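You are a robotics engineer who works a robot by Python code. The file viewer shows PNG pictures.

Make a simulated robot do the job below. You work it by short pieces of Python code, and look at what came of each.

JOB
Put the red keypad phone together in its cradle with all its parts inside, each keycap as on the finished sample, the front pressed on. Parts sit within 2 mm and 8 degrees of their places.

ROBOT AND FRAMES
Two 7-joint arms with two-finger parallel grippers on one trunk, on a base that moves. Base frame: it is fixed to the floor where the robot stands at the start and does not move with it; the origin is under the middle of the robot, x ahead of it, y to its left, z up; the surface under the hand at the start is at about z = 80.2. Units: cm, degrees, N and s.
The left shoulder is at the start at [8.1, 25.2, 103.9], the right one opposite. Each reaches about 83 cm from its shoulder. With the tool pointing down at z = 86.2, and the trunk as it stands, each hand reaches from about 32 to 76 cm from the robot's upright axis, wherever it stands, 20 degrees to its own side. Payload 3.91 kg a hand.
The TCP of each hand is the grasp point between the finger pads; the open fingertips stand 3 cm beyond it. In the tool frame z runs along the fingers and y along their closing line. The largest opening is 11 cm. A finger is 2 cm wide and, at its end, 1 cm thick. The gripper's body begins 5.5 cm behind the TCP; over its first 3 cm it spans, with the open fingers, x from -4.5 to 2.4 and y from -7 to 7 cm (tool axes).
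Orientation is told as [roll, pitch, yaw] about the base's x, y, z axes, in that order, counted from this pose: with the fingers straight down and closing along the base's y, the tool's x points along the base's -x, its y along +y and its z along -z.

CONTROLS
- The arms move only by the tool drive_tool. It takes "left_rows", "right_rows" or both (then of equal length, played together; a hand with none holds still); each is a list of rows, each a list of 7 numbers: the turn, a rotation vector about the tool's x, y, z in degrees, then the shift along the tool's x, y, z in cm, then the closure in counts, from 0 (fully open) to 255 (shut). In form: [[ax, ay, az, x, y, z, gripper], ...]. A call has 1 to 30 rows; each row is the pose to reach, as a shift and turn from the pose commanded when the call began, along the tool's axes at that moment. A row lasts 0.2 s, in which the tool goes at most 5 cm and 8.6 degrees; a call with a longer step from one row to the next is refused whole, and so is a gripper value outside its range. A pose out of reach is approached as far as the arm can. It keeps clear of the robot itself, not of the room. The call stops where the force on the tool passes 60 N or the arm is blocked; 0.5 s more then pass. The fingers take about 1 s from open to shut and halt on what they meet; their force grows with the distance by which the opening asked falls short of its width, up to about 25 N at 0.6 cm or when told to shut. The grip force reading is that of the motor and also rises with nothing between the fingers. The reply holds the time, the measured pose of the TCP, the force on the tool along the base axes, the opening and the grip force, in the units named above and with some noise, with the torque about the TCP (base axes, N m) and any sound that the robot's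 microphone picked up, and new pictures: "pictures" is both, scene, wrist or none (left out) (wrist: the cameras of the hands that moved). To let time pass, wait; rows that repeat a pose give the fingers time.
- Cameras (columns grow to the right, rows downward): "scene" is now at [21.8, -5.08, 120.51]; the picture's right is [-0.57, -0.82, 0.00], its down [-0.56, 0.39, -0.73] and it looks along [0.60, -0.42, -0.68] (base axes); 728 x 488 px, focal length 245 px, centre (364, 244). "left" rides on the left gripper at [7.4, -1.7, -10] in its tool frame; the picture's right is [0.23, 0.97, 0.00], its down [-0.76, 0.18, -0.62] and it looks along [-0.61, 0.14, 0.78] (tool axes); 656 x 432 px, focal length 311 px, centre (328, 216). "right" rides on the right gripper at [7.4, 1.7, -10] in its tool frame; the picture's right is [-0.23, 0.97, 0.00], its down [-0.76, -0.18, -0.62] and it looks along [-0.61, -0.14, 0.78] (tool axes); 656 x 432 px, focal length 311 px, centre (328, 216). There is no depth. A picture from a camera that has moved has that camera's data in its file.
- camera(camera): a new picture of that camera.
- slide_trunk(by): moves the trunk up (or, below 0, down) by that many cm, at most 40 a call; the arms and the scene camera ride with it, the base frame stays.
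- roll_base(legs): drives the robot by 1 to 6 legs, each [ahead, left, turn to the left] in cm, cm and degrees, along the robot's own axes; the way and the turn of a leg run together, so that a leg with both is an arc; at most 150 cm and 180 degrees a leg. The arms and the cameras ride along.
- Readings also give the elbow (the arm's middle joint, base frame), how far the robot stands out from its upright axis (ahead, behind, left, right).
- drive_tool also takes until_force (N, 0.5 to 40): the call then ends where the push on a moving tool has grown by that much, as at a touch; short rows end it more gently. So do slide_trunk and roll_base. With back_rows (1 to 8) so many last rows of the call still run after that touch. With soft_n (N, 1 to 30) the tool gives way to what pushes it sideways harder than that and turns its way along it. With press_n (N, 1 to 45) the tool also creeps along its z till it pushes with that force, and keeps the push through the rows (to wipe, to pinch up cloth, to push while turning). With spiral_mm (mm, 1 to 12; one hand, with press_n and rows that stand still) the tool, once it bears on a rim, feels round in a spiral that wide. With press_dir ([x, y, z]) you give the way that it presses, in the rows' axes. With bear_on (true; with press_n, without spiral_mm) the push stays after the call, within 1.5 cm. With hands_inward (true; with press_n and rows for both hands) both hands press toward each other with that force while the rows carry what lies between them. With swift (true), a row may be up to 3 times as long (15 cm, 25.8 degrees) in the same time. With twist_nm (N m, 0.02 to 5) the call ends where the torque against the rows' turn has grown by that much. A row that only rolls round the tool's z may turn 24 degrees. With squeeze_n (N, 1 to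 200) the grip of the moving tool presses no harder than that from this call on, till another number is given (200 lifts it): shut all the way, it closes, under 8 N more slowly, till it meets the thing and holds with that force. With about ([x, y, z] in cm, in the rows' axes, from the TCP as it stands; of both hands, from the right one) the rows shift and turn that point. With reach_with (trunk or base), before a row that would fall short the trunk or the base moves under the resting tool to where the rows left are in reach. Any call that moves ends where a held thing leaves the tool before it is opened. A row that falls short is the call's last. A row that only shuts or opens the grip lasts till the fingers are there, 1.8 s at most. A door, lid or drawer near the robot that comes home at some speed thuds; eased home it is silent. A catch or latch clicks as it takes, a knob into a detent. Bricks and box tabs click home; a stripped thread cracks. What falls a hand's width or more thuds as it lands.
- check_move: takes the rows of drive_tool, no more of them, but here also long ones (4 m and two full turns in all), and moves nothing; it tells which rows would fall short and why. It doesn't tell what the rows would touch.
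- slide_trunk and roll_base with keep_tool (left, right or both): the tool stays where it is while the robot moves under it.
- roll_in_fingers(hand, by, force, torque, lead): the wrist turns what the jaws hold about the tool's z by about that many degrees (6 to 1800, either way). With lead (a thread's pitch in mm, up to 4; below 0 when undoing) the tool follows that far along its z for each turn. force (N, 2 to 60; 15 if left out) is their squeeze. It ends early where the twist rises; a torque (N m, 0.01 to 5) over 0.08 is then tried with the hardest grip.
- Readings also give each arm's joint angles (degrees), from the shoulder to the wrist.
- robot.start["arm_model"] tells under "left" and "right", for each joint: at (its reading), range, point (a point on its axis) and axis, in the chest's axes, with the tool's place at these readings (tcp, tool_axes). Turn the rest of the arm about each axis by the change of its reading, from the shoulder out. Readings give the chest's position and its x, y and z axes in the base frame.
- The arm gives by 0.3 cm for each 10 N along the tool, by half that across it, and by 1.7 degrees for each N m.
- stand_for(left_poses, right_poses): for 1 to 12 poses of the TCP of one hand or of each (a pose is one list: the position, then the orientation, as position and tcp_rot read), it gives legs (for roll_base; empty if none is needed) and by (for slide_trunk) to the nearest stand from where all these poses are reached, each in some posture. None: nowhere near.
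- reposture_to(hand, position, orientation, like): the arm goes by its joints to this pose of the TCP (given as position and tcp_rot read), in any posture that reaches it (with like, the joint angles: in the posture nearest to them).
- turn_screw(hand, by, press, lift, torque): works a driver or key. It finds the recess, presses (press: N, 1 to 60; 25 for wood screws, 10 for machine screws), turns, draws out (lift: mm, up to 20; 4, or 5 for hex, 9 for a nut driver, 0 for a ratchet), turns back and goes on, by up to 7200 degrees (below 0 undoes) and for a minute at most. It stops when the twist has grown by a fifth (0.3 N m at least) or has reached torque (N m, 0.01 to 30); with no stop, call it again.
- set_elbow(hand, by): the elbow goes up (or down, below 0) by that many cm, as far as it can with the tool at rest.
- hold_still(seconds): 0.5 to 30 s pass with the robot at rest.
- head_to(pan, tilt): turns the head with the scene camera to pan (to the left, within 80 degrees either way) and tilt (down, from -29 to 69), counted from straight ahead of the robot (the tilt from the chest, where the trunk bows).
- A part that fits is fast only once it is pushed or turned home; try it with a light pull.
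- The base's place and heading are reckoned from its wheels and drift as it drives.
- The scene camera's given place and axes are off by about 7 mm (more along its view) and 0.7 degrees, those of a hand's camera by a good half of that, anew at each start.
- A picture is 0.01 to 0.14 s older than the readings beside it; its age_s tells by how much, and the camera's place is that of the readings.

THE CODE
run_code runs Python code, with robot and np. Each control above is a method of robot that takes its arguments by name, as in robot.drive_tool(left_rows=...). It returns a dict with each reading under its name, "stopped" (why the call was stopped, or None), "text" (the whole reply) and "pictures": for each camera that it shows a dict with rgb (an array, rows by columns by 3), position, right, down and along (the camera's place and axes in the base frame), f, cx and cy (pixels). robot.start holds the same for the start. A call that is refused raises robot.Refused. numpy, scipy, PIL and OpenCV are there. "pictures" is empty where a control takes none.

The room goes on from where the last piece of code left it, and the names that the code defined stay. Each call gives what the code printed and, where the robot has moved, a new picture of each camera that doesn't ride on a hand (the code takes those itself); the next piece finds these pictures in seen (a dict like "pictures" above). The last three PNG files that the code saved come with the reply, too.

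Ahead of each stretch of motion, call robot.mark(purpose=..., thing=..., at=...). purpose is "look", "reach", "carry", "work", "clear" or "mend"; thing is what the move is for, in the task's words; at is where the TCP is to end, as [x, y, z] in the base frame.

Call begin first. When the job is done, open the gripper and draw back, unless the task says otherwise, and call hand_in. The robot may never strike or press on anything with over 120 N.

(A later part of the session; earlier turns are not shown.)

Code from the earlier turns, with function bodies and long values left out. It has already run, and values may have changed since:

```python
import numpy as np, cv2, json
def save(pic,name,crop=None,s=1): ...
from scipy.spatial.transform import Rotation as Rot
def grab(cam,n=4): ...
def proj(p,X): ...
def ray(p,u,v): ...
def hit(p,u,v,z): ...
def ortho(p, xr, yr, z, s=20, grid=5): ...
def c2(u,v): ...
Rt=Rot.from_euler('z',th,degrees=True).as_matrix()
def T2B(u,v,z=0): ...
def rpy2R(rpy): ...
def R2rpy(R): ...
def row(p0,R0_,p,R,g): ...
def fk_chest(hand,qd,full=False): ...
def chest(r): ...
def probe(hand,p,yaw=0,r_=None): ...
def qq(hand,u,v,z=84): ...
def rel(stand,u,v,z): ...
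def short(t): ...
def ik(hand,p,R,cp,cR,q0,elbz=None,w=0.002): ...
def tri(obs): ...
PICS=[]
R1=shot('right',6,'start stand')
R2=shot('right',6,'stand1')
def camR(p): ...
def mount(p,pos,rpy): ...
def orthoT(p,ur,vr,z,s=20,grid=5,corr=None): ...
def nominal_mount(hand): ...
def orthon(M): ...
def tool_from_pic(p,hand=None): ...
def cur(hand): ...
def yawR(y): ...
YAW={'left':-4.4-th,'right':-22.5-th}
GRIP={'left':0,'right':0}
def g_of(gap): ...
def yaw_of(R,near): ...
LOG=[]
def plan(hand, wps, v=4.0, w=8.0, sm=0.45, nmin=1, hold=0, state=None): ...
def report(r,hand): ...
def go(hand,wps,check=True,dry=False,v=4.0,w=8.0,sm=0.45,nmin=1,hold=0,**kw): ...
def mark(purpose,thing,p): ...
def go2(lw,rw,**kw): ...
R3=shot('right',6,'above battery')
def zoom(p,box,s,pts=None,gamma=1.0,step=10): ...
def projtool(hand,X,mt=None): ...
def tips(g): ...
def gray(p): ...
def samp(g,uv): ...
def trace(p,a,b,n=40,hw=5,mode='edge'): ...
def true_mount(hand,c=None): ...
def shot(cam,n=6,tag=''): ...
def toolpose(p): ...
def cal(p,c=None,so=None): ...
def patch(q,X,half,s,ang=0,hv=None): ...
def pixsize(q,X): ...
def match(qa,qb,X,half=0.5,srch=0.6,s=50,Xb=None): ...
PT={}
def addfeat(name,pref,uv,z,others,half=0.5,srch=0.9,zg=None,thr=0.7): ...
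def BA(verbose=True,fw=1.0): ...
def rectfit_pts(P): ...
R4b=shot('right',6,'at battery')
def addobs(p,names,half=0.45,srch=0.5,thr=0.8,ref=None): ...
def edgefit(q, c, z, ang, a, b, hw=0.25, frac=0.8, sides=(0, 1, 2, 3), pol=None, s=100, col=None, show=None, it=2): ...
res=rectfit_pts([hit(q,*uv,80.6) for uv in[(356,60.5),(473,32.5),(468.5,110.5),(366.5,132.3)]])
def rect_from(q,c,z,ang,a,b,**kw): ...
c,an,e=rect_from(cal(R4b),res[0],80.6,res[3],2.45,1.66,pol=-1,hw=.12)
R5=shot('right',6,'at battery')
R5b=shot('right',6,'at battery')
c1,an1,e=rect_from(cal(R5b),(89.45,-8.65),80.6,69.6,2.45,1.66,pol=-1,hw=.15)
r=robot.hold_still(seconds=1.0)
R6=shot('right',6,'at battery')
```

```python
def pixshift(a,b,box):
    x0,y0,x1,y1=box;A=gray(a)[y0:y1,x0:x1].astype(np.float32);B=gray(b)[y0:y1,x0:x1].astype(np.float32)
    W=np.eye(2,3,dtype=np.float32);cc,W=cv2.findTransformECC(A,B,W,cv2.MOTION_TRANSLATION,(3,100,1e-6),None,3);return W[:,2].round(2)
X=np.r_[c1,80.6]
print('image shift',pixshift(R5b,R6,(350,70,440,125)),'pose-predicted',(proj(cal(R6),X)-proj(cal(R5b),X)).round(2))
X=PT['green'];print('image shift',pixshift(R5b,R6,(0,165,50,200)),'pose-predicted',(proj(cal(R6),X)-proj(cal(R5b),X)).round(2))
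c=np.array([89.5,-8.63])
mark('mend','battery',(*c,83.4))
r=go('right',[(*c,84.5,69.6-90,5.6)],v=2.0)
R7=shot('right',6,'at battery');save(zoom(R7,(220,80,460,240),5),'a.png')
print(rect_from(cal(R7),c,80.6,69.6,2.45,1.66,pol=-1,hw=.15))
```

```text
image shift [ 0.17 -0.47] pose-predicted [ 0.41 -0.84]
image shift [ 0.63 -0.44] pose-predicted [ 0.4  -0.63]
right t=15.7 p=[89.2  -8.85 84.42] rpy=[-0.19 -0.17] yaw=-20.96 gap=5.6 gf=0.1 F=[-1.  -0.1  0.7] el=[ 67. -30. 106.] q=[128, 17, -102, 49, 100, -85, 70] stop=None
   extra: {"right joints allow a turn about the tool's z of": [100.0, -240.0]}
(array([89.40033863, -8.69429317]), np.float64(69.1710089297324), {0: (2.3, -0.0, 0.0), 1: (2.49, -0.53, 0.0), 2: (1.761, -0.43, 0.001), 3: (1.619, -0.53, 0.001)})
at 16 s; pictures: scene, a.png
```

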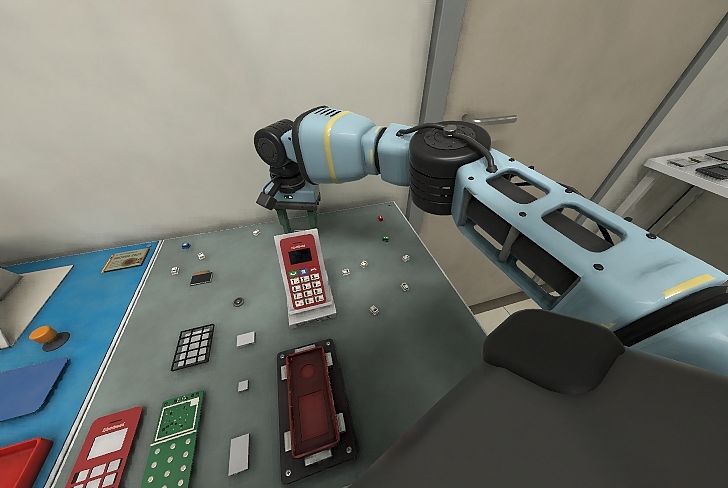

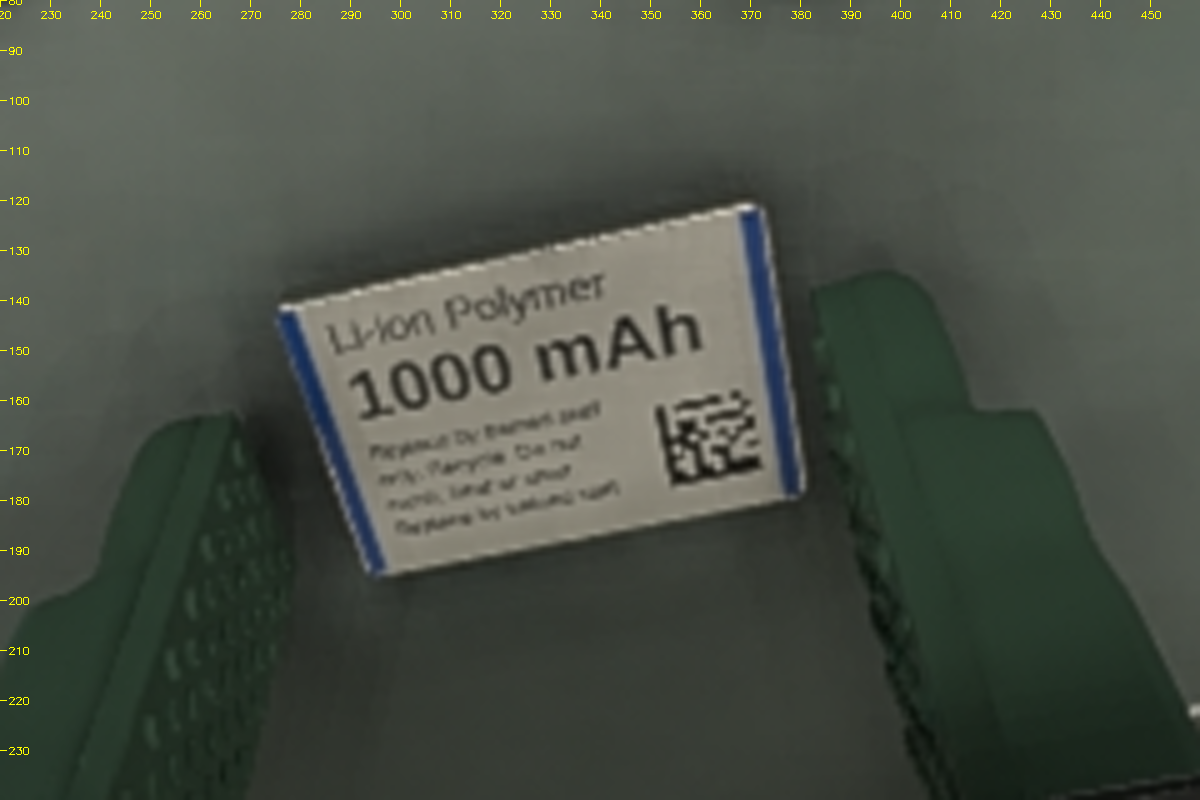

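```python
for h,pr,Rr_,pc,Rc in LOG: print(h,pr.round(3),R2rpy(Rr_).round(2),'|',pc.round(3),R2rpy(Rc).round(2))
print(r['text'])
c_,cR_=chest(r);a,b=fk_chest('right',r['right_joint angles']);print(Rt.T@(c_+cR_@a),R2rpy(Rt.T@cR_@b))
x=robot.camera(camera='right')['pictures']['right'];print(x['age_s'],tool_from_pic(x,'right')[0])
print(cur('left')[0],R2rpy(cur('left')[1]))
```

```text
left [ 46.153  36.058 103.35 ] [-0.1   0.   18.25] | [ 46.155  35.999 103.412] [-0.11  0.12 18.24]
right [ 89.696 -18.425  90.09 ] [  0.2    0.   -19.25] | [ 89.59  -18.322  89.831] [  0.25   0.25 -19.08]
right [ 90.717 -17.912  84.79 ] [ -0.2   -0.1  -20.45] | [ 90.694 -17.865  84.725] [ -0.07  -0.1  -20.29]
right [ 90.191 -12.887  84.78 ] [ -0.2   -0.1  -20.45] | [ 90.177 -12.646  84.723] [ -0.16  -0.14 -20.4 ]
right [ 90.19  -12.909  84.82 ] [ -0.2   -0.1  -20.45] | [ 90.182 -12.681  84.764] [ -0.1   -0.17 -20.39]
right [89.392 -8.712 84.27 ] [ -0.2   -0.4  -20.95] | [89.197 -8.85  84.418] [ -0.19  -0.17 -20.96]
time_s: 15.7
left_position: [56.49, 15.46, 103.37]
left_tcp_rot: [0.0, 0.0, -4.4]
left_ft_force: [0.4, -0.1, -0.6]
left_ft_torque: [-0.02, 0.0, 0.01]
left_finger_gap: 11.0
left_grip_force: 0.0
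left_joint angles: [144.0, 70.1, -80.2, 114.0, -70.6, 113.1, -131.4]
left_elbow: [37.57, 35.92, 109.3]
right_position: [79.14, -42.47, 84.27]
right_tcp_rot: [-0.2, -0.4, -43.6]
right_ft_force: [-1.0, 0.3, 0.7]
right_ft_torque: [-0.03, -0.03, -0.01]
right_finger_gap: 5.6
right_grip_force: 0.1
right_joint angles: [128.0, 17.4, -102.4, 48.8, 100.2, -84.6, 69.5]
right_elbow: [50.26, -53.09, 105.83]
right joints allow a turn about the tool's z of: [100.0, -240.0]
trunk travel left (down, up): [-30.2, 21.2]
robot x, y, heading: [12.32, -17.75, -4.4]
stands out: [74.0, 31.6, 62.5, 39.7]
chest position: [18.53, -18.21, 105.11]
chest axes: [[0.8306, -0.0645, -0.5531], [0.0774, 0.997, 0.0], [0.5514, -0.0428, 0.8331]]
head pan, tilt: [-34.9, 43.0]
[89.2754226  -8.74176887 84.48713031] [ -0.19603121  -0.25953082 -20.81518385]
0.026 [89.19669614 -8.84978635 84.41819894]
[ 46.24141609  35.99610772 103.37875574] [-0.058606    0.07390377 18.19949525]
at 16 s; pictures: none, as the robot has not moved
```

```python
MOVES=[]
def go(hand,wps,check=True,dry=False,v=4.0,w=8.0,sm=0.45,nmin=1,hold=0,**kw):
    s0=cur(hand);rows,k=plan(hand,wps,v,w,sm,nmin,hold,state=s0)
    assert len(rows)<=30,len(rows)
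    if check or dry:
        t=robot.check_move(**{hand+'_rows':rows})['text']
        if dry: print(len(rows),t); return
        if 'would fall short' in t: raise RuntimeError(t)
    r=robot.drive_tool(**{hand+'_rows':rows},**kw)
    YAW[hand]=k[3];GRIP[hand]=int(round(k[4])); report(r,hand)
    s1=LOG[-1][3:5];MOVES.append((hand,s0,k,s1,r['stopped'],rows,r))
    print('   err',(s1[0]-k[:3]).round(3),round(YAW[hand]-k[3],2),'reading-cam',(LOG[-1][1]-s1[0]).round(2),'chest z',r['chest position'][2],'rows',len(rows))
    return r
c=np.array([89.42,-8.64])
mark('reach','battery',(*c,83.4))
r=go('right',[(*c,83.9,-20.85,None,0.2),(*c,83.0,-20.85,None,0.07)],sm=0.2,until_force=3)
print(r['text'])
R8=shot('right',6,'battery, table touch');save(zoom(R8,(220,100,460,260),5),'a.png')
```

```text
right t=19.9 p=[89.51 -8.44 83.16] rpy=[0.12 0.1 ] yaw=-20.49 gap=5.6 gf=0.0 F=[-0.4 -0.5 -0.2] el=[ 67. -29. 105.] q=[126, 16, -102, 47, 100, -84, 68] stop=stopped in row 17 (right hand): the force on the tool changed by as much as was asked; the commanded pose now lies on the row's line, as far along as the tool got
   extra: {"right joints allow a turn about the tool's z of": [100.0, -240.0], 'stopped in row 17 (right hand)': "the force on the tool changed by as much as was asked; the commanded pose now lies on the row's line, as far along as the tool got"}
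   err [0.088 0.2   0.163] 0.36 reading-cam [ 0.01 -0.    0.03] chest z 105.11 rows 17
time_s: 19.9
left_position: [56.49, 15.46, 103.36]
left_tcp_rot: [0.0, 0.0, -4.4]
left_ft_force: [0.9, -0.1, 0.5]
left_ft_torque: [-0.01, -0.01, 0.0]
left_finger_gap: 11.0
left_grip_force: 0.0
left_joint angles: [144.0, 70.1, -80.2, 114.0, -70.6, 113.1, -131.4]
left_elbow: [37.57, 35.92, 109.3]
right_position: [79.36, -42.27, 83.19]
right_tcp_rot: [0.1, 0.2, -43.2]
right_ft_force: [-0.6, -0.3, -0.2]
right_ft_torque: [0.0, -0.03, 0.0]
right_finger_gap: 5.6
right_grip_force: 0.0
right_joint angles: [126.5, 16.5, -101.9, 46.8, 99.8, -83.8, 68.2]
right_elbow: [50.47, -52.87, 105.01]
right joints allow a turn about the tool's z of: [100.0, -240.0]
trunk travel left (down, up): [-30.1, 21.4]
robot x, y, heading: [12.32, -17.75, -4.4]
stands out: [74.3, 31.6, 62.5, 39.2]
chest position: [18.53, -18.21, 105.11]
chest axes: [[0.8306, -0.0645, -0.5531], [0.0774, 0.997, 0.0], [0.5514, -0.0428, 0.8331]]
head pan, tilt: [-34.9, 43.0]
stopped in row 17 (right hand): the force on the tool changed by as much as was asked; the commanded pose now lies on the row's line, as far along as the tool got
at 20 s; pictures: scene, a.png
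```

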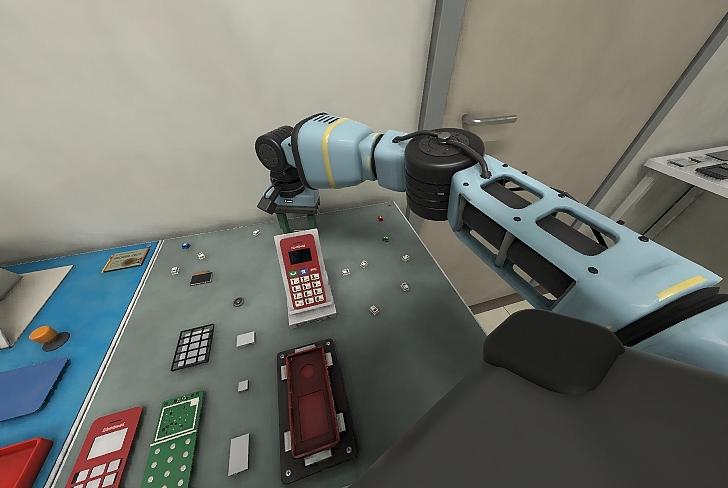

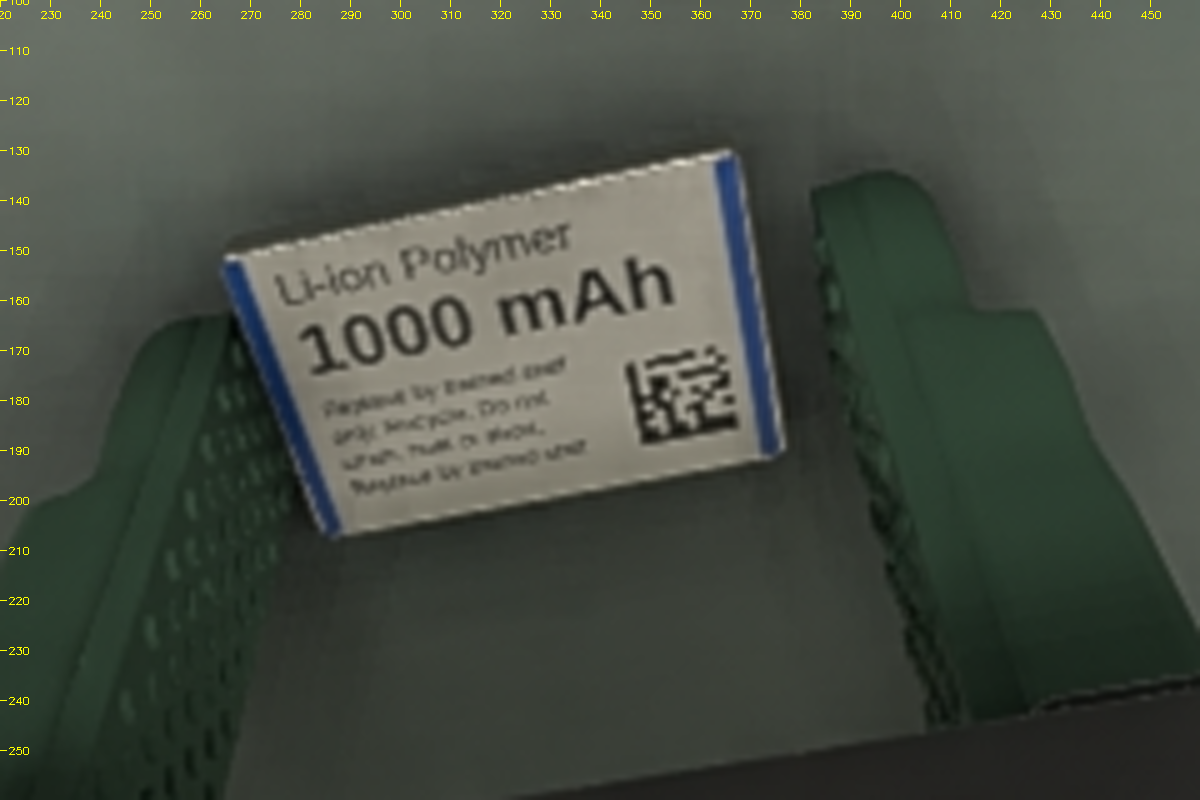

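```python
D=[('R4',[128.2,30.1,-101.8,57.0,98.4,-84.6,64.7],[18.54,-18.21,105.45],[[0.8328,-0.0646,-0.5497],[0.0774,0.997,0.0],[0.5481,-0.0425,0.8354]],2),
('R5',[129.2,22.9,-103.6,52.6,100.8,-84.2,67.2],[18.55,-18.21,105.11],[[0.8306,-0.0645,-0.5532],[0.0774,0.997,0.0],[0.5515,-0.0428,0.8331]],3),
('R7',[128.0,17.4,-102.4,48.8,100.2,-84.6,69.5],[18.53,-18.21,105.11],[[0.8306,-0.0645,-0.5531],[0.0774,0.997,0.0],[0.5514,-0.0428,0.8331]],5),
('R8',[126.5,16.5,-101.9,46.8,99.8,-83.8,68.2],[18.53,-18.21,105.11],[[0.8306,-0.0645,-0.5531],[0.0774,0.997,0.0],[0.5514,-0.0428,0.8331]],6)]
for n,qd,c_,A,i in D:
    a,b=fk_chest('right',qd);A=np.array(A).T;p=Rt.T@(np.array(c_)+A@a);print(n,'fk-reading',(p-LOG[i][1]).round(2),'fk-cam',(p-LOG[i][3]).round(2),R2rpy(Rt.T@A@b).round(2),R2rpy(LOG[i][2]).round(2),R2rpy(LOG[i][4]).round(2))
# battery label features, at its resting place
for n,uv in (('b2_qr',(357,178)),('b2_1',(291,168)),('b2_h',(347,157)),('b2_t',(305,192))):
    addfeat(n,R8,uv,80.7,[R5b,R6,R7],0.45,0.5,zg='batt')
BA()
```

```text
R4 fk-reading [ 0.02 -0.    0.01] fk-cam [ 0.04 -0.05  0.08] [ -0.22  -0.18 -20.41] [ -0.2   -0.1  -20.45] [ -0.07  -0.1  -20.29]
R5 fk-reading [-0.07  0.17  0.09] fk-cam [-0.06 -0.07  0.14] [ -0.15  -0.25 -20.44] [ -0.2   -0.1  -20.45] [ -0.16  -0.14 -20.4 ]
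R7 fk-reading [-0.12 -0.03  0.22] fk-cam [0.08 0.11 0.07] [ -0.2   -0.26 -20.82] [ -0.2   -0.4  -20.95] [ -0.19  -0.17 -20.96]
R8 fk-reading [-0.01 -0.02  0.1 ] fk-cam [ 0.   -0.02  0.13] [  0.14   0.09 -20.5 ] [  0.1    0.2  -20.55] [  0.12   0.1  -20.49]
b2_qr [90.54 -7.39 80.7 ] [(12, 0.94, [0.11, -0.03]), (13, 0.95, [0.12, -0.05]), (14, 0.95, [-0.02, -0.18])]
b2_1 [88.31 -9.75 80.7 ] [(12, 0.98, [0.1, -0.04]), (13, 0.98, [0.12, -0.06]), (14, 0.97, [-0.04, -0.19])]
b2_h [89.29 -7.2  80.7 ] [(12, 0.98, [0.11, -0.03]), (13, 0.98, [0.12, -0.05]), (14, 0.98, [-0.03, -0.18])]
b2_t [ 89.8  -10.01  80.7 ] [(12, 0.83, [0.11, -0.05]), (13, 0.89, [0.12, -0.06]), (14, 0.82, [-0.03, -0.2])]
R [ 0.116  0.142 -0.715 -0.244 -0.292 -0.58 ] sd [0.023 0.027 0.107 0.046 0.064 0.078]
L [-0.  0. -0.  0. -0.  0.] sd [0.3 0.3 0.6 0.5 0.5 0.5]
stands [-0.509  0.011  0.052  0.     0.    -0.   ] fing [ 0.97  -0.966  0.061  1.    -1.     0.   ]
z groups {'batt': (np.float64(80.735), np.float64(0.099)), 'key': (np.float64(80.969), np.float64(0.088)), 'ris': (np.float64(80.958), np.float64(0.152)), 'scr': (np.float64(81.029), np.float64(0.104))}
rms {0: 0.29, 1: 0.29, 4: 0.58, 6: 0.34, 9: 0.2, 11: 0.9, 12: 0.29, 13: 0.37, 14: 2.43, 15: 0.89}
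bad [('green', 4, [-0.1, 1.2]), ('red', 4, [0.0, 1.3]), ('scr0', 6, [-0.2, 0.7]), ('scr1', 6, [-0.1, 0.8]), ('green', 11, [-0.5, -1.0]), ('red', 11, [-0.8, -1.2]), ('b2_qr', 14, [3.3, -0.1]), ('b2_1', 14, [3.6, -0.0]), ('b2_h', 14, [3.4, 0.0]), ('b2_t', 14, [3.4, -0.1]), ('b2_qr', 15, [0.0, 1.2]), ('b2_1', 15, [0.1, 1.2]), ('b2_h', 15, [0.0, 1.4]), ('b2_t', 15, [0.1, 1.2])]
fing res [[0.5, 0.7], [0.2, 1.3], [-0.1, -0.7], [0.1, -0.8], [-0.0, 0.4], [0.2, -0.6], [0.2, -0.7], [0.3, 0.3], [0.0, -0.5], [0.4, 0.2]]
   bt_qr [ 91.783 -16.772  80.735] [0.052 0.036 0.099] 2
   bt_1 [ 89.515 -19.091  80.734] [0.05  0.037 0.099] 2
   bt_h [ 90.219 -16.68   80.736] [0.051 0.035 0.099] 2
   green [ 82.081 -28.348  80.967] [0.046 0.041 0.088] 5
   red [ 90.123 -29.842  80.967] [0.044 0.044 0.088] 4
   k9 [ 63.717 -19.43   80.97 ] [0.054 0.039 0.088] 3
   k6 [ 67.039 -27.038  80.968] [0.053 0.039 0.088] 2
   k4 [ 74.33  -16.555  80.971] [0.055 0.039 0.088] 3
   k7 [ 75.317 -20.912  80.97 ] [0.054 0.039 0.088] 3
   spk [72.959  5.068 80.409] [0.071 0.07  0.133] 3
   k0 [ 47.641 -32.324  80.97 ] [0.071 0.079 0.088] 2
   scr0 [ 45.381 -10.096  81.028] [0.075 0.078 0.104] 2
   scr1 [45.36  -2.733 81.028] [0.084 0.078 0.104] 2
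   scr2 [59.522 -2.69  81.028] [0.081 0.056 0.104] 2
   scr3 [ 59.553 -10.052  81.029] [0.077 0.055 0.104] 2
   ris_d [64.236  3.074 80.958] [0.109 0.065 0.152] 2
   ris_b [48.836  3.015 80.958] [0.092 0.08  0.152] 2
   b2_qr [90.572 -7.398 80.735] [0.052 0.033 0.099] 4
   b2_1 [88.344 -9.78  80.735] [0.05  0.033 0.099] 4
   b2_h [89.321 -7.214 80.735] [0.051 0.033 0.099] 4
   b2_t [ 89.846 -10.039  80.736] [0.05  0.034 0.099] 4
at 20 s; pictures: none, as the robot has not moved
```

```python
def Rz(a): return Rot.from_euler('z',a,degrees=True).as_matrix()
pb=np.array([44.4627,-24.9614,103]);pr_=Rz(0.1)@(pb-np.array([-0.36,0.11,0]))
cmd=(Rt.T@(Rz(-4.44)@pr_+np.array([12.32,-17.75,0])),Rt.T@Rz(-4.44+0.1)@rpy2R([0,0,-18]))
chain=[(R2,cmd)]
for pm,tgt,yw_,pn in [(R2,(89.5,-18.3,90),-19.4,R3),(R3,(90.649,-17.951,84.7),-20.40,R4b),(R4b,(89.9307,-12.6259,84.6),-20.384,R6),(R6,(89.5,-8.63,84.5),-20.4,R7),(R7,(89.42,-8.64,83.16),-20.85,R8)]:
    p0_,R0_=toolpose(pm);cmd=(cmd[0]+cmd[1]@R0_.T@(np.array(tgt)-p0_),cmd[1]@R0_.T@yawR(yw_));chain.append((pn,cmd))
rd={R3['id']:1,R4b['id']:2,R6['id']:4,R7['id']:5,R8['id']:6}
for p,c_ in chain:
    tp,R=toolpose(p);s=''
    if p['id'] in rd: L=LOG[rd[p['id']]];s='| reading-cmd %s %s'%((L[1]-c_[0]).round(2),Rot.from_matrix(L[2]@c_[1].T).as_rotvec(degrees=True).round(2))
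    print(p['id'],c_[0].round(2),R2rpy(c_[1]).round(2),'cam-cmd',(tp-c_[0]).round(2),Rot.from_matrix(R@c_[1].T).as_rotvec(degrees=True).round(2),s)
```

```text
1 [ 68.64 -21.35 103.  ] [0.   0.   0.31] cam-cmd [-0.63 -0.    0.08] [-0.15  0.22 -0.16] 
4 [ 90.17 -18.2   90.01] [  0.21  -0.15 -19.24] cam-cmd [-0.58 -0.12 -0.18] [0.17 0.37 0.17] | reading-cmd [-0.47 -0.22  0.08] [ 0.04  0.15 -0.  ]
9 [ 91.26 -17.85  84.89] [ -0.03  -0.4  -20.57] cam-cmd [-0.57 -0.01 -0.16] [0.07 0.3  0.27] | reading-cmd [-0.55 -0.06 -0.1 ] [-0.05  0.34  0.12]
13 [ 90.53 -12.61  84.75] [  0.04  -0.31 -20.66] cam-cmd [-0.34 -0.07  0.01] [-0.09  0.18  0.27] | reading-cmd [-0.34 -0.3   0.07] [-0.16  0.28  0.21]
14 [89.86 -8.55 84.49] [  0.15  -0.14 -20.67] cam-cmd [-0.67 -0.3  -0.07] [-0.33  0.09 -0.3 ] | reading-cmd [-0.47 -0.16 -0.22] [-0.42 -0.12 -0.28]
15 [90.09 -8.34 83.24] [  0.34   0.03 -20.55] cam-cmd [-0.58 -0.1  -0.07] [-0.18  0.14  0.07] | reading-cmd [-0.57 -0.11 -0.05] [-0.17  0.24  0.01]
at 20 s; pictures: none, as the robot has not moved
```

```python
off=np.mean([toolpose(p)[0]-c_[0] for p,c_ in chain],0);roff=np.mean([Rot.from_matrix(toolpose(p)[1]@c_[1].T).as_rotvec() for p,c_ in chain],0)
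print(off,np.degrees(roff))
keep={p['id']:toolpose(p) for p in PICS if p['cam']!='scene'}
cm={p['id']:c_ for p,c_ in chain};cm[R5['id']]=cm[R5b['id']]=cm[R6['id']]
for mode in('pos','both'):
    for i,c_ in cm.items(): PICS[i]['tp']=(c_[0]+off,Rot.from_rotvec(roff).as_matrix()@c_[1] if mode=='both' else keep[i][1])
    print(mode);BA(False)
for i in keep: PICS[i]['tp']=keep[i]
```

```text
[-0.56200504 -0.10020841 -0.06704525] [-0.08589158  0.21620385  0.05391095]
pos
R [-0.006  0.233 -0.333  0.159 -0.078  0.808] sd [0.03  0.032 0.12  0.056 0.084 0.112]
L [ 0.  0.  0. -0. -0.  0.] sd [0.3 0.3 0.6 0.5 0.5 0.5]
stands [ 0.03   0.182 -0.131  0.     0.    -0.   ] fing [ 0.901 -0.916 -0.024  1.    -1.    -0.   ]
z groups {'batt': (np.float64(80.292), np.float64(0.114)), 'key': (np.float64(80.517), np.float64(0.101)), 'ris': (np.float64(81.239), np.float64(0.172)), 'scr': (np.float64(81.057), np.float64(0.114))}
rms {0: 0.25, 1: 0.54, 4: 0.98, 6: 0.3, 9: 1.38, 11: 2.19, 12: 0.6, 13: 0.69, 14: 1.28, 15: 0.52}
bad [('bt_qr', 1, [1.2, -0.2]), ('bt_1', 1, [1.3, -0.1]), ('bt_h', 1, [1.3, -0.4]), ('green', 4, [-2.3, 0.2]), ('red', 4, [-2.0, 0.2]), ('green', 9, [-0.2, -2.3]), ('red', 9, [-0.1, -1.6]), ('green', 11, [1.6, 3.3]), ('red', 11, [0.9, 2.2]), ('b2_1', 12, [0.8, 0.5]), ('b2_t', 12, [0.9, 0.4]), ('b2_qr', 13, [0.3, 0.9]), ('b2_1', 13, [0.4, 0.9]), ('b2_h', 13, [0.3, 0.9]), ('b2_t', 13, [0.3, 0.9]), ('b2_qr', 14, [-1.3, -1.3]), ('b2_1', 14, [-1.3, -1.2]), ('b2_h', 14, [-1.4, -1.4]), ('b2_t', 14, [-1.2, -1.2]), ('b2_qr', 15, [-0.2, -0.7]), ('b2_h', 15, [-0.2, -0.8])]
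both
R [ 0.041  0.209 -0.379  0.066 -0.221  0.706] sd [0.026 0.03  0.114 0.049 0.07  0.103]
L [ 0. -0.  0. -0.  0. -0.] sd [0.3 0.3 0.6 0.5 0.5 0.5]
stands [-0.063  0.149  0.117 -0.    -0.    -0.   ] fing [ 0.908 -0.921 -0.013  1.    -1.    -0.   ]
z groups {'batt': (np.float64(80.3), np.float64(0.109)), 'key': (np.float64(80.655), np.float64(0.096)), 'ris': (np.float64(81.14), np.float64(0.158)), 'scr': (np.float64(81.021), np.float64(0.106))}
rms {0: 0.18, 1: 0.25, 4: 0.86, 6: 0.21, 9: 0.65, 11: 3.18, 12: 0.5, 13: 0.64, 14: 1.18, 15: 0.44}
bad [('green', 4, [-2.0, 0.1]), ('red', 4, [-1.8, -0.0]), ('green', 9, [-0.2, -0.9]), ('red', 9, [-0.0, -0.9]), ('green', 11, [1.8, 5.0]), ('red', 11, [1.0, 3.4]), ('b2_t', 12, [0.8, 0.4]), ('b2_qr', 13, [0.3, 0.8]), ('b2_1', 13, [0.4, 0.9]), ('b2_h', 13, [0.3, 0.8]), ('b2_t', 13, [0.3, 0.9]), ('b2_qr', 14, [-1.4, -0.8]), ('b2_1', 14, [-1.3, -1.1]), ('b2_h', 14, [-1.4, -0.9]), ('b2_t', 14, [-1.4, -1.0])]
at 20 s; pictures: none, as the robot has not moved
```

```python
BA(False)
def grip(hand,gap,squeeze=None,n=1,**kw):
    g=int(round(g_of(gap)))
    if squeeze: kw['squeeze_n']=squeeze
    r=robot.drive_tool(**{hand+'_rows':[[0,0,0,0,0,0,g]]*n},**kw);GRIP[hand]=g;report(r,hand);return r
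c,an,e=rect_from(cal(R8),(89.45,-8.55),80.7,69.2,2.43,1.66,pol=-1,hw=.2);print(c,an,e,cur('right')[0])
mark('reach','battery',(*c,83.36))
r=go('right',[(*c,83.36,an-90,5.3)],v=.3,sm=0.2)
r=grip('right',0,12)
R9=shot('right',6,'battery held');save(zoom(R9,(220,100,460,260),5),'a.png')
```

```text
R [ 0.116  0.142 -0.715 -0.244 -0.292 -0.58 ] sd [0.023 0.027 0.107 0.046 0.064 0.078]
L [ 0.  0.  0. -0. -0. -0.] sd [0.3 0.3 0.6 0.5 0.5 0.5]
stands [-0.509  0.011  0.052  0.    -0.    -0.   ] fing [ 0.97  -0.966  0.061  1.    -1.    -0.   ]
z groups {'batt': (np.float64(80.735), np.float64(0.099)), 'key': (np.float64(80.969), np.float64(0.088)), 'ris': (np.float64(80.958), np.float64(0.152)), 'scr': (np.float64(81.029), np.float64(0.104))}
rms {0: 0.29, 1: 0.29, 4: 0.58, 6: 0.34, 9: 0.2, 11: 0.9, 12: 0.29, 13: 0.37, 14: 2.43, 15: 0.89}
bad [('green', 4, [-0.1, 1.2]), ('red', 4, [0.0, 1.3]), ('scr0', 6, [-0.2, 0.7]), ('scr1', 6, [-0.1, 0.8]), ('green', 11, [-0.5, -1.0]), ('red', 11, [-0.8, -1.2]), ('b2_qr', 14, [3.3, -0.1]), ('b2_1', 14, [3.6, -0.0]), ('b2_h', 14, [3.4, 0.0]), ('b2_t', 14, [3.4, -0.1]), ('b2_qr', 15, [0.0, 1.2]), ('b2_1', 15, [0.1, 1.2]), ('b2_h', 15, [0.0, 1.4]), ('b2_t', 15, [0.1, 1.2])]
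[89.36168784 -8.52340653] 68.95436610652013 {0: (2.371, 0.42, 0.001), 1: (2.384, -5.15, 0.069), 2: (1.778, 0.43, 0.002), 3: (1.594, 0.43, 0.001)} [89.50839793 -8.43969478 83.16294099]
right t=20.8 p=[89.38 -8.5  83.33] rpy=[0.09 0.2 ] yaw=-20.95 gap=5.29 gf=0.1 F=[ 0.4 -0.3  0.7] el=[ 67. -29. 105.] q=[127, 17, -102, 48, 100, -84, 69] stop=None
   extra: {"right joints allow a turn about the tool's z of": [100.0, -240.0]}
   err [ 0.023  0.025 -0.028] 0.1 reading-cam [ 0.03 -0.13 -0.01] chest z 105.11 rows 2
right t=21.6 p=[89.4  -8.51 83.34] rpy=[0.1 0.2] yaw=-20.97 gap=4.93 gf=12.3 F=[ 0.7 -0.2  0.9] el=[ 67. -29. 105.] q=[127, 17, -102, 48, 100, -84, 69] stop=None
   extra: {'left_mean force': [0.24, -0.11, 0.03], 'right_mean force': [0.0, -0.12, -0.01], "right joints allow a turn about the tool's z of": [100.0, -240.0]}
at 22 s; pictures: scene, a.png
```

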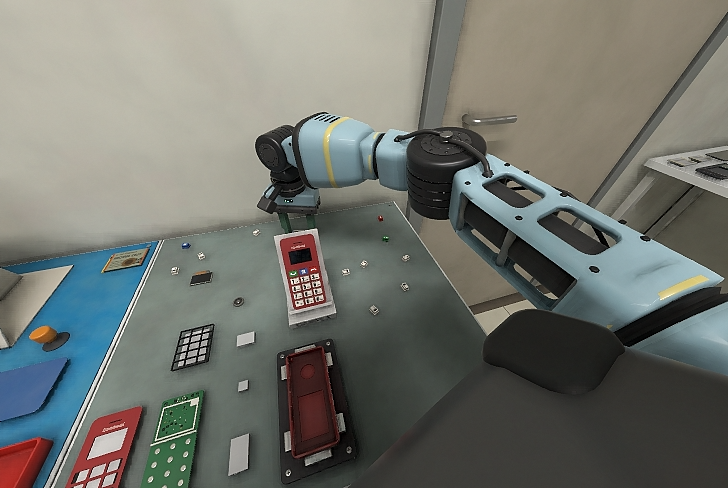

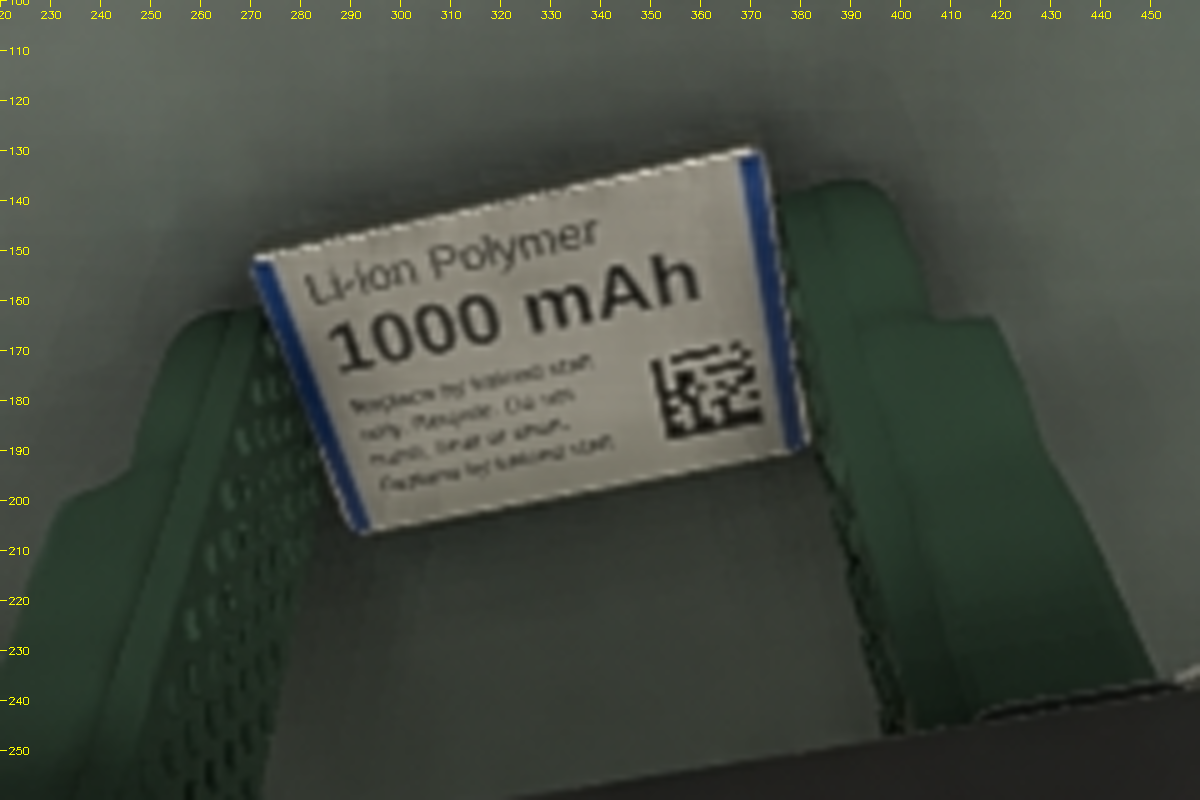

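```python
q1=cal(R1)
print('bay',rectfit_pts([hit(q1,*uv,81.0) for uv in[(250+318/6,282/6),(250+541/6,245/6),(250+579/6,580/6),(250+375/6,610/6)]]),hit(q1,250+499/6,765/6,81.0))
mark('carry','battery',(50.3,-6.4,84))
r=go('right',[(89.4,-8.6,86.5,-21,None,2.5),(85,-19,92,30,None),(65,-21,92,180,None)],w=8.4)
R10=shot('right',6,'carry');save(zoom(R10,(0,0,656,300),2,step=50),'a.png')
```

```text
bay (array([50.485, -6.396]), np.float64(3.534), np.float64(5.13), np.float64(90.24), np.float64(0.2)) [56.135898  -6.4093611 81.       ]
right t=27.7 p=[ 64.9  -21.04  91.83] rpy=[-0.06  0.  ] yaw=179.80 gap=4.93 gf=12.3 F=[-0.  -0.2  0.1] el=[ 61. -51. 109.] q=[137, 56, -92, 126, 102, -93, -91] stop=None
   extra: {"right joints allow a turn about the tool's z of": [260.0, -80.0]}
   err [-0.098 -0.039 -0.169] -0.2 reading-cam [-0.11  0.15  0.14] chest z 105.0 rows 28
at 28 s; pictures: scene, a.png
```

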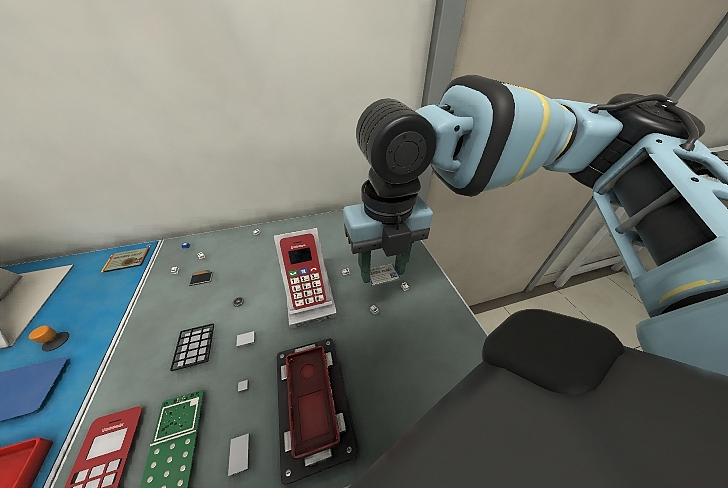

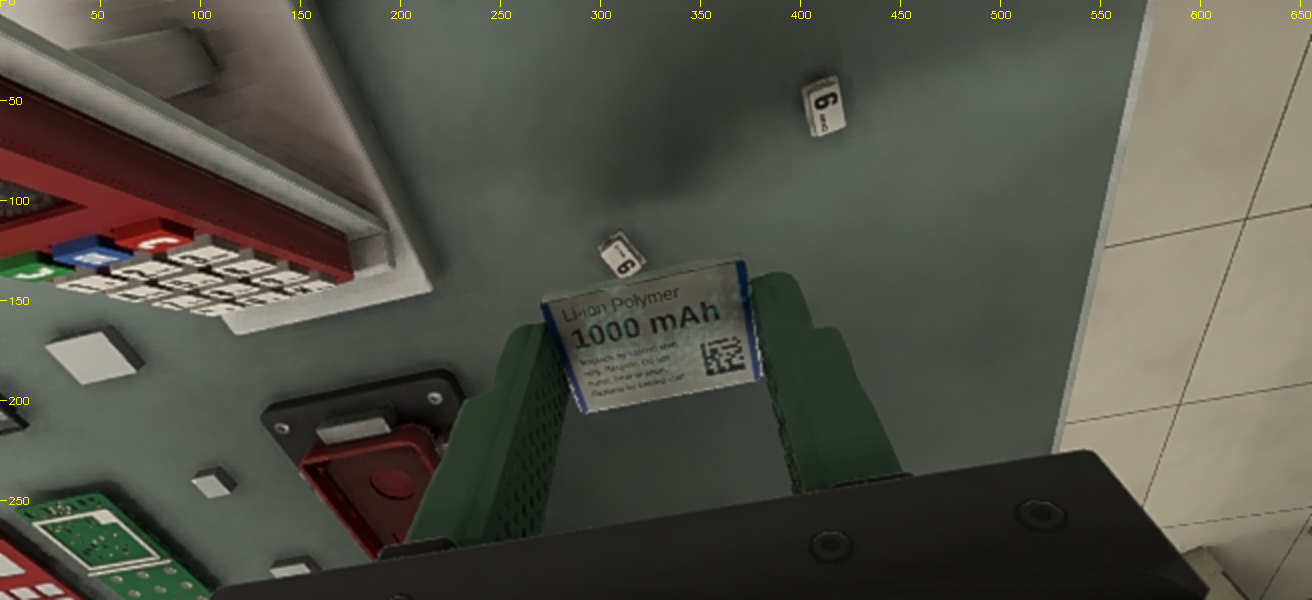

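```python
r=go('right',[(50.45,-6.4,89.5,270,None)],w=8.4)
R11=shot('right',6,'above bay');save(zoom(R11,(0,0,656,300),2,step=50),'a.png')
save(zoom(R11,(230,60,560,230),4,gamma=.7),'b.png')
```

```text
right t=30.7 p=[50.39 -6.31 89.58] rpy=[ 0.15 -0.34] yaw=269.80 gap=4.93 gf=12.1 F=[-0.6 -0.4 -0.2] el=[ 67. -32. 108.] q=[131, 22, -87, 131, 99, -90, -142] stop=None
   extra: {"right joints allow a turn about the tool's z of": [320.0, -30.0]}
   err [-0.061  0.094  0.079] -0.2 reading-cam [ 0.08 -0.08 -0.05] chest z 104.9 rows 13
at 31 s; pictures: scene, a.png, b.png
```

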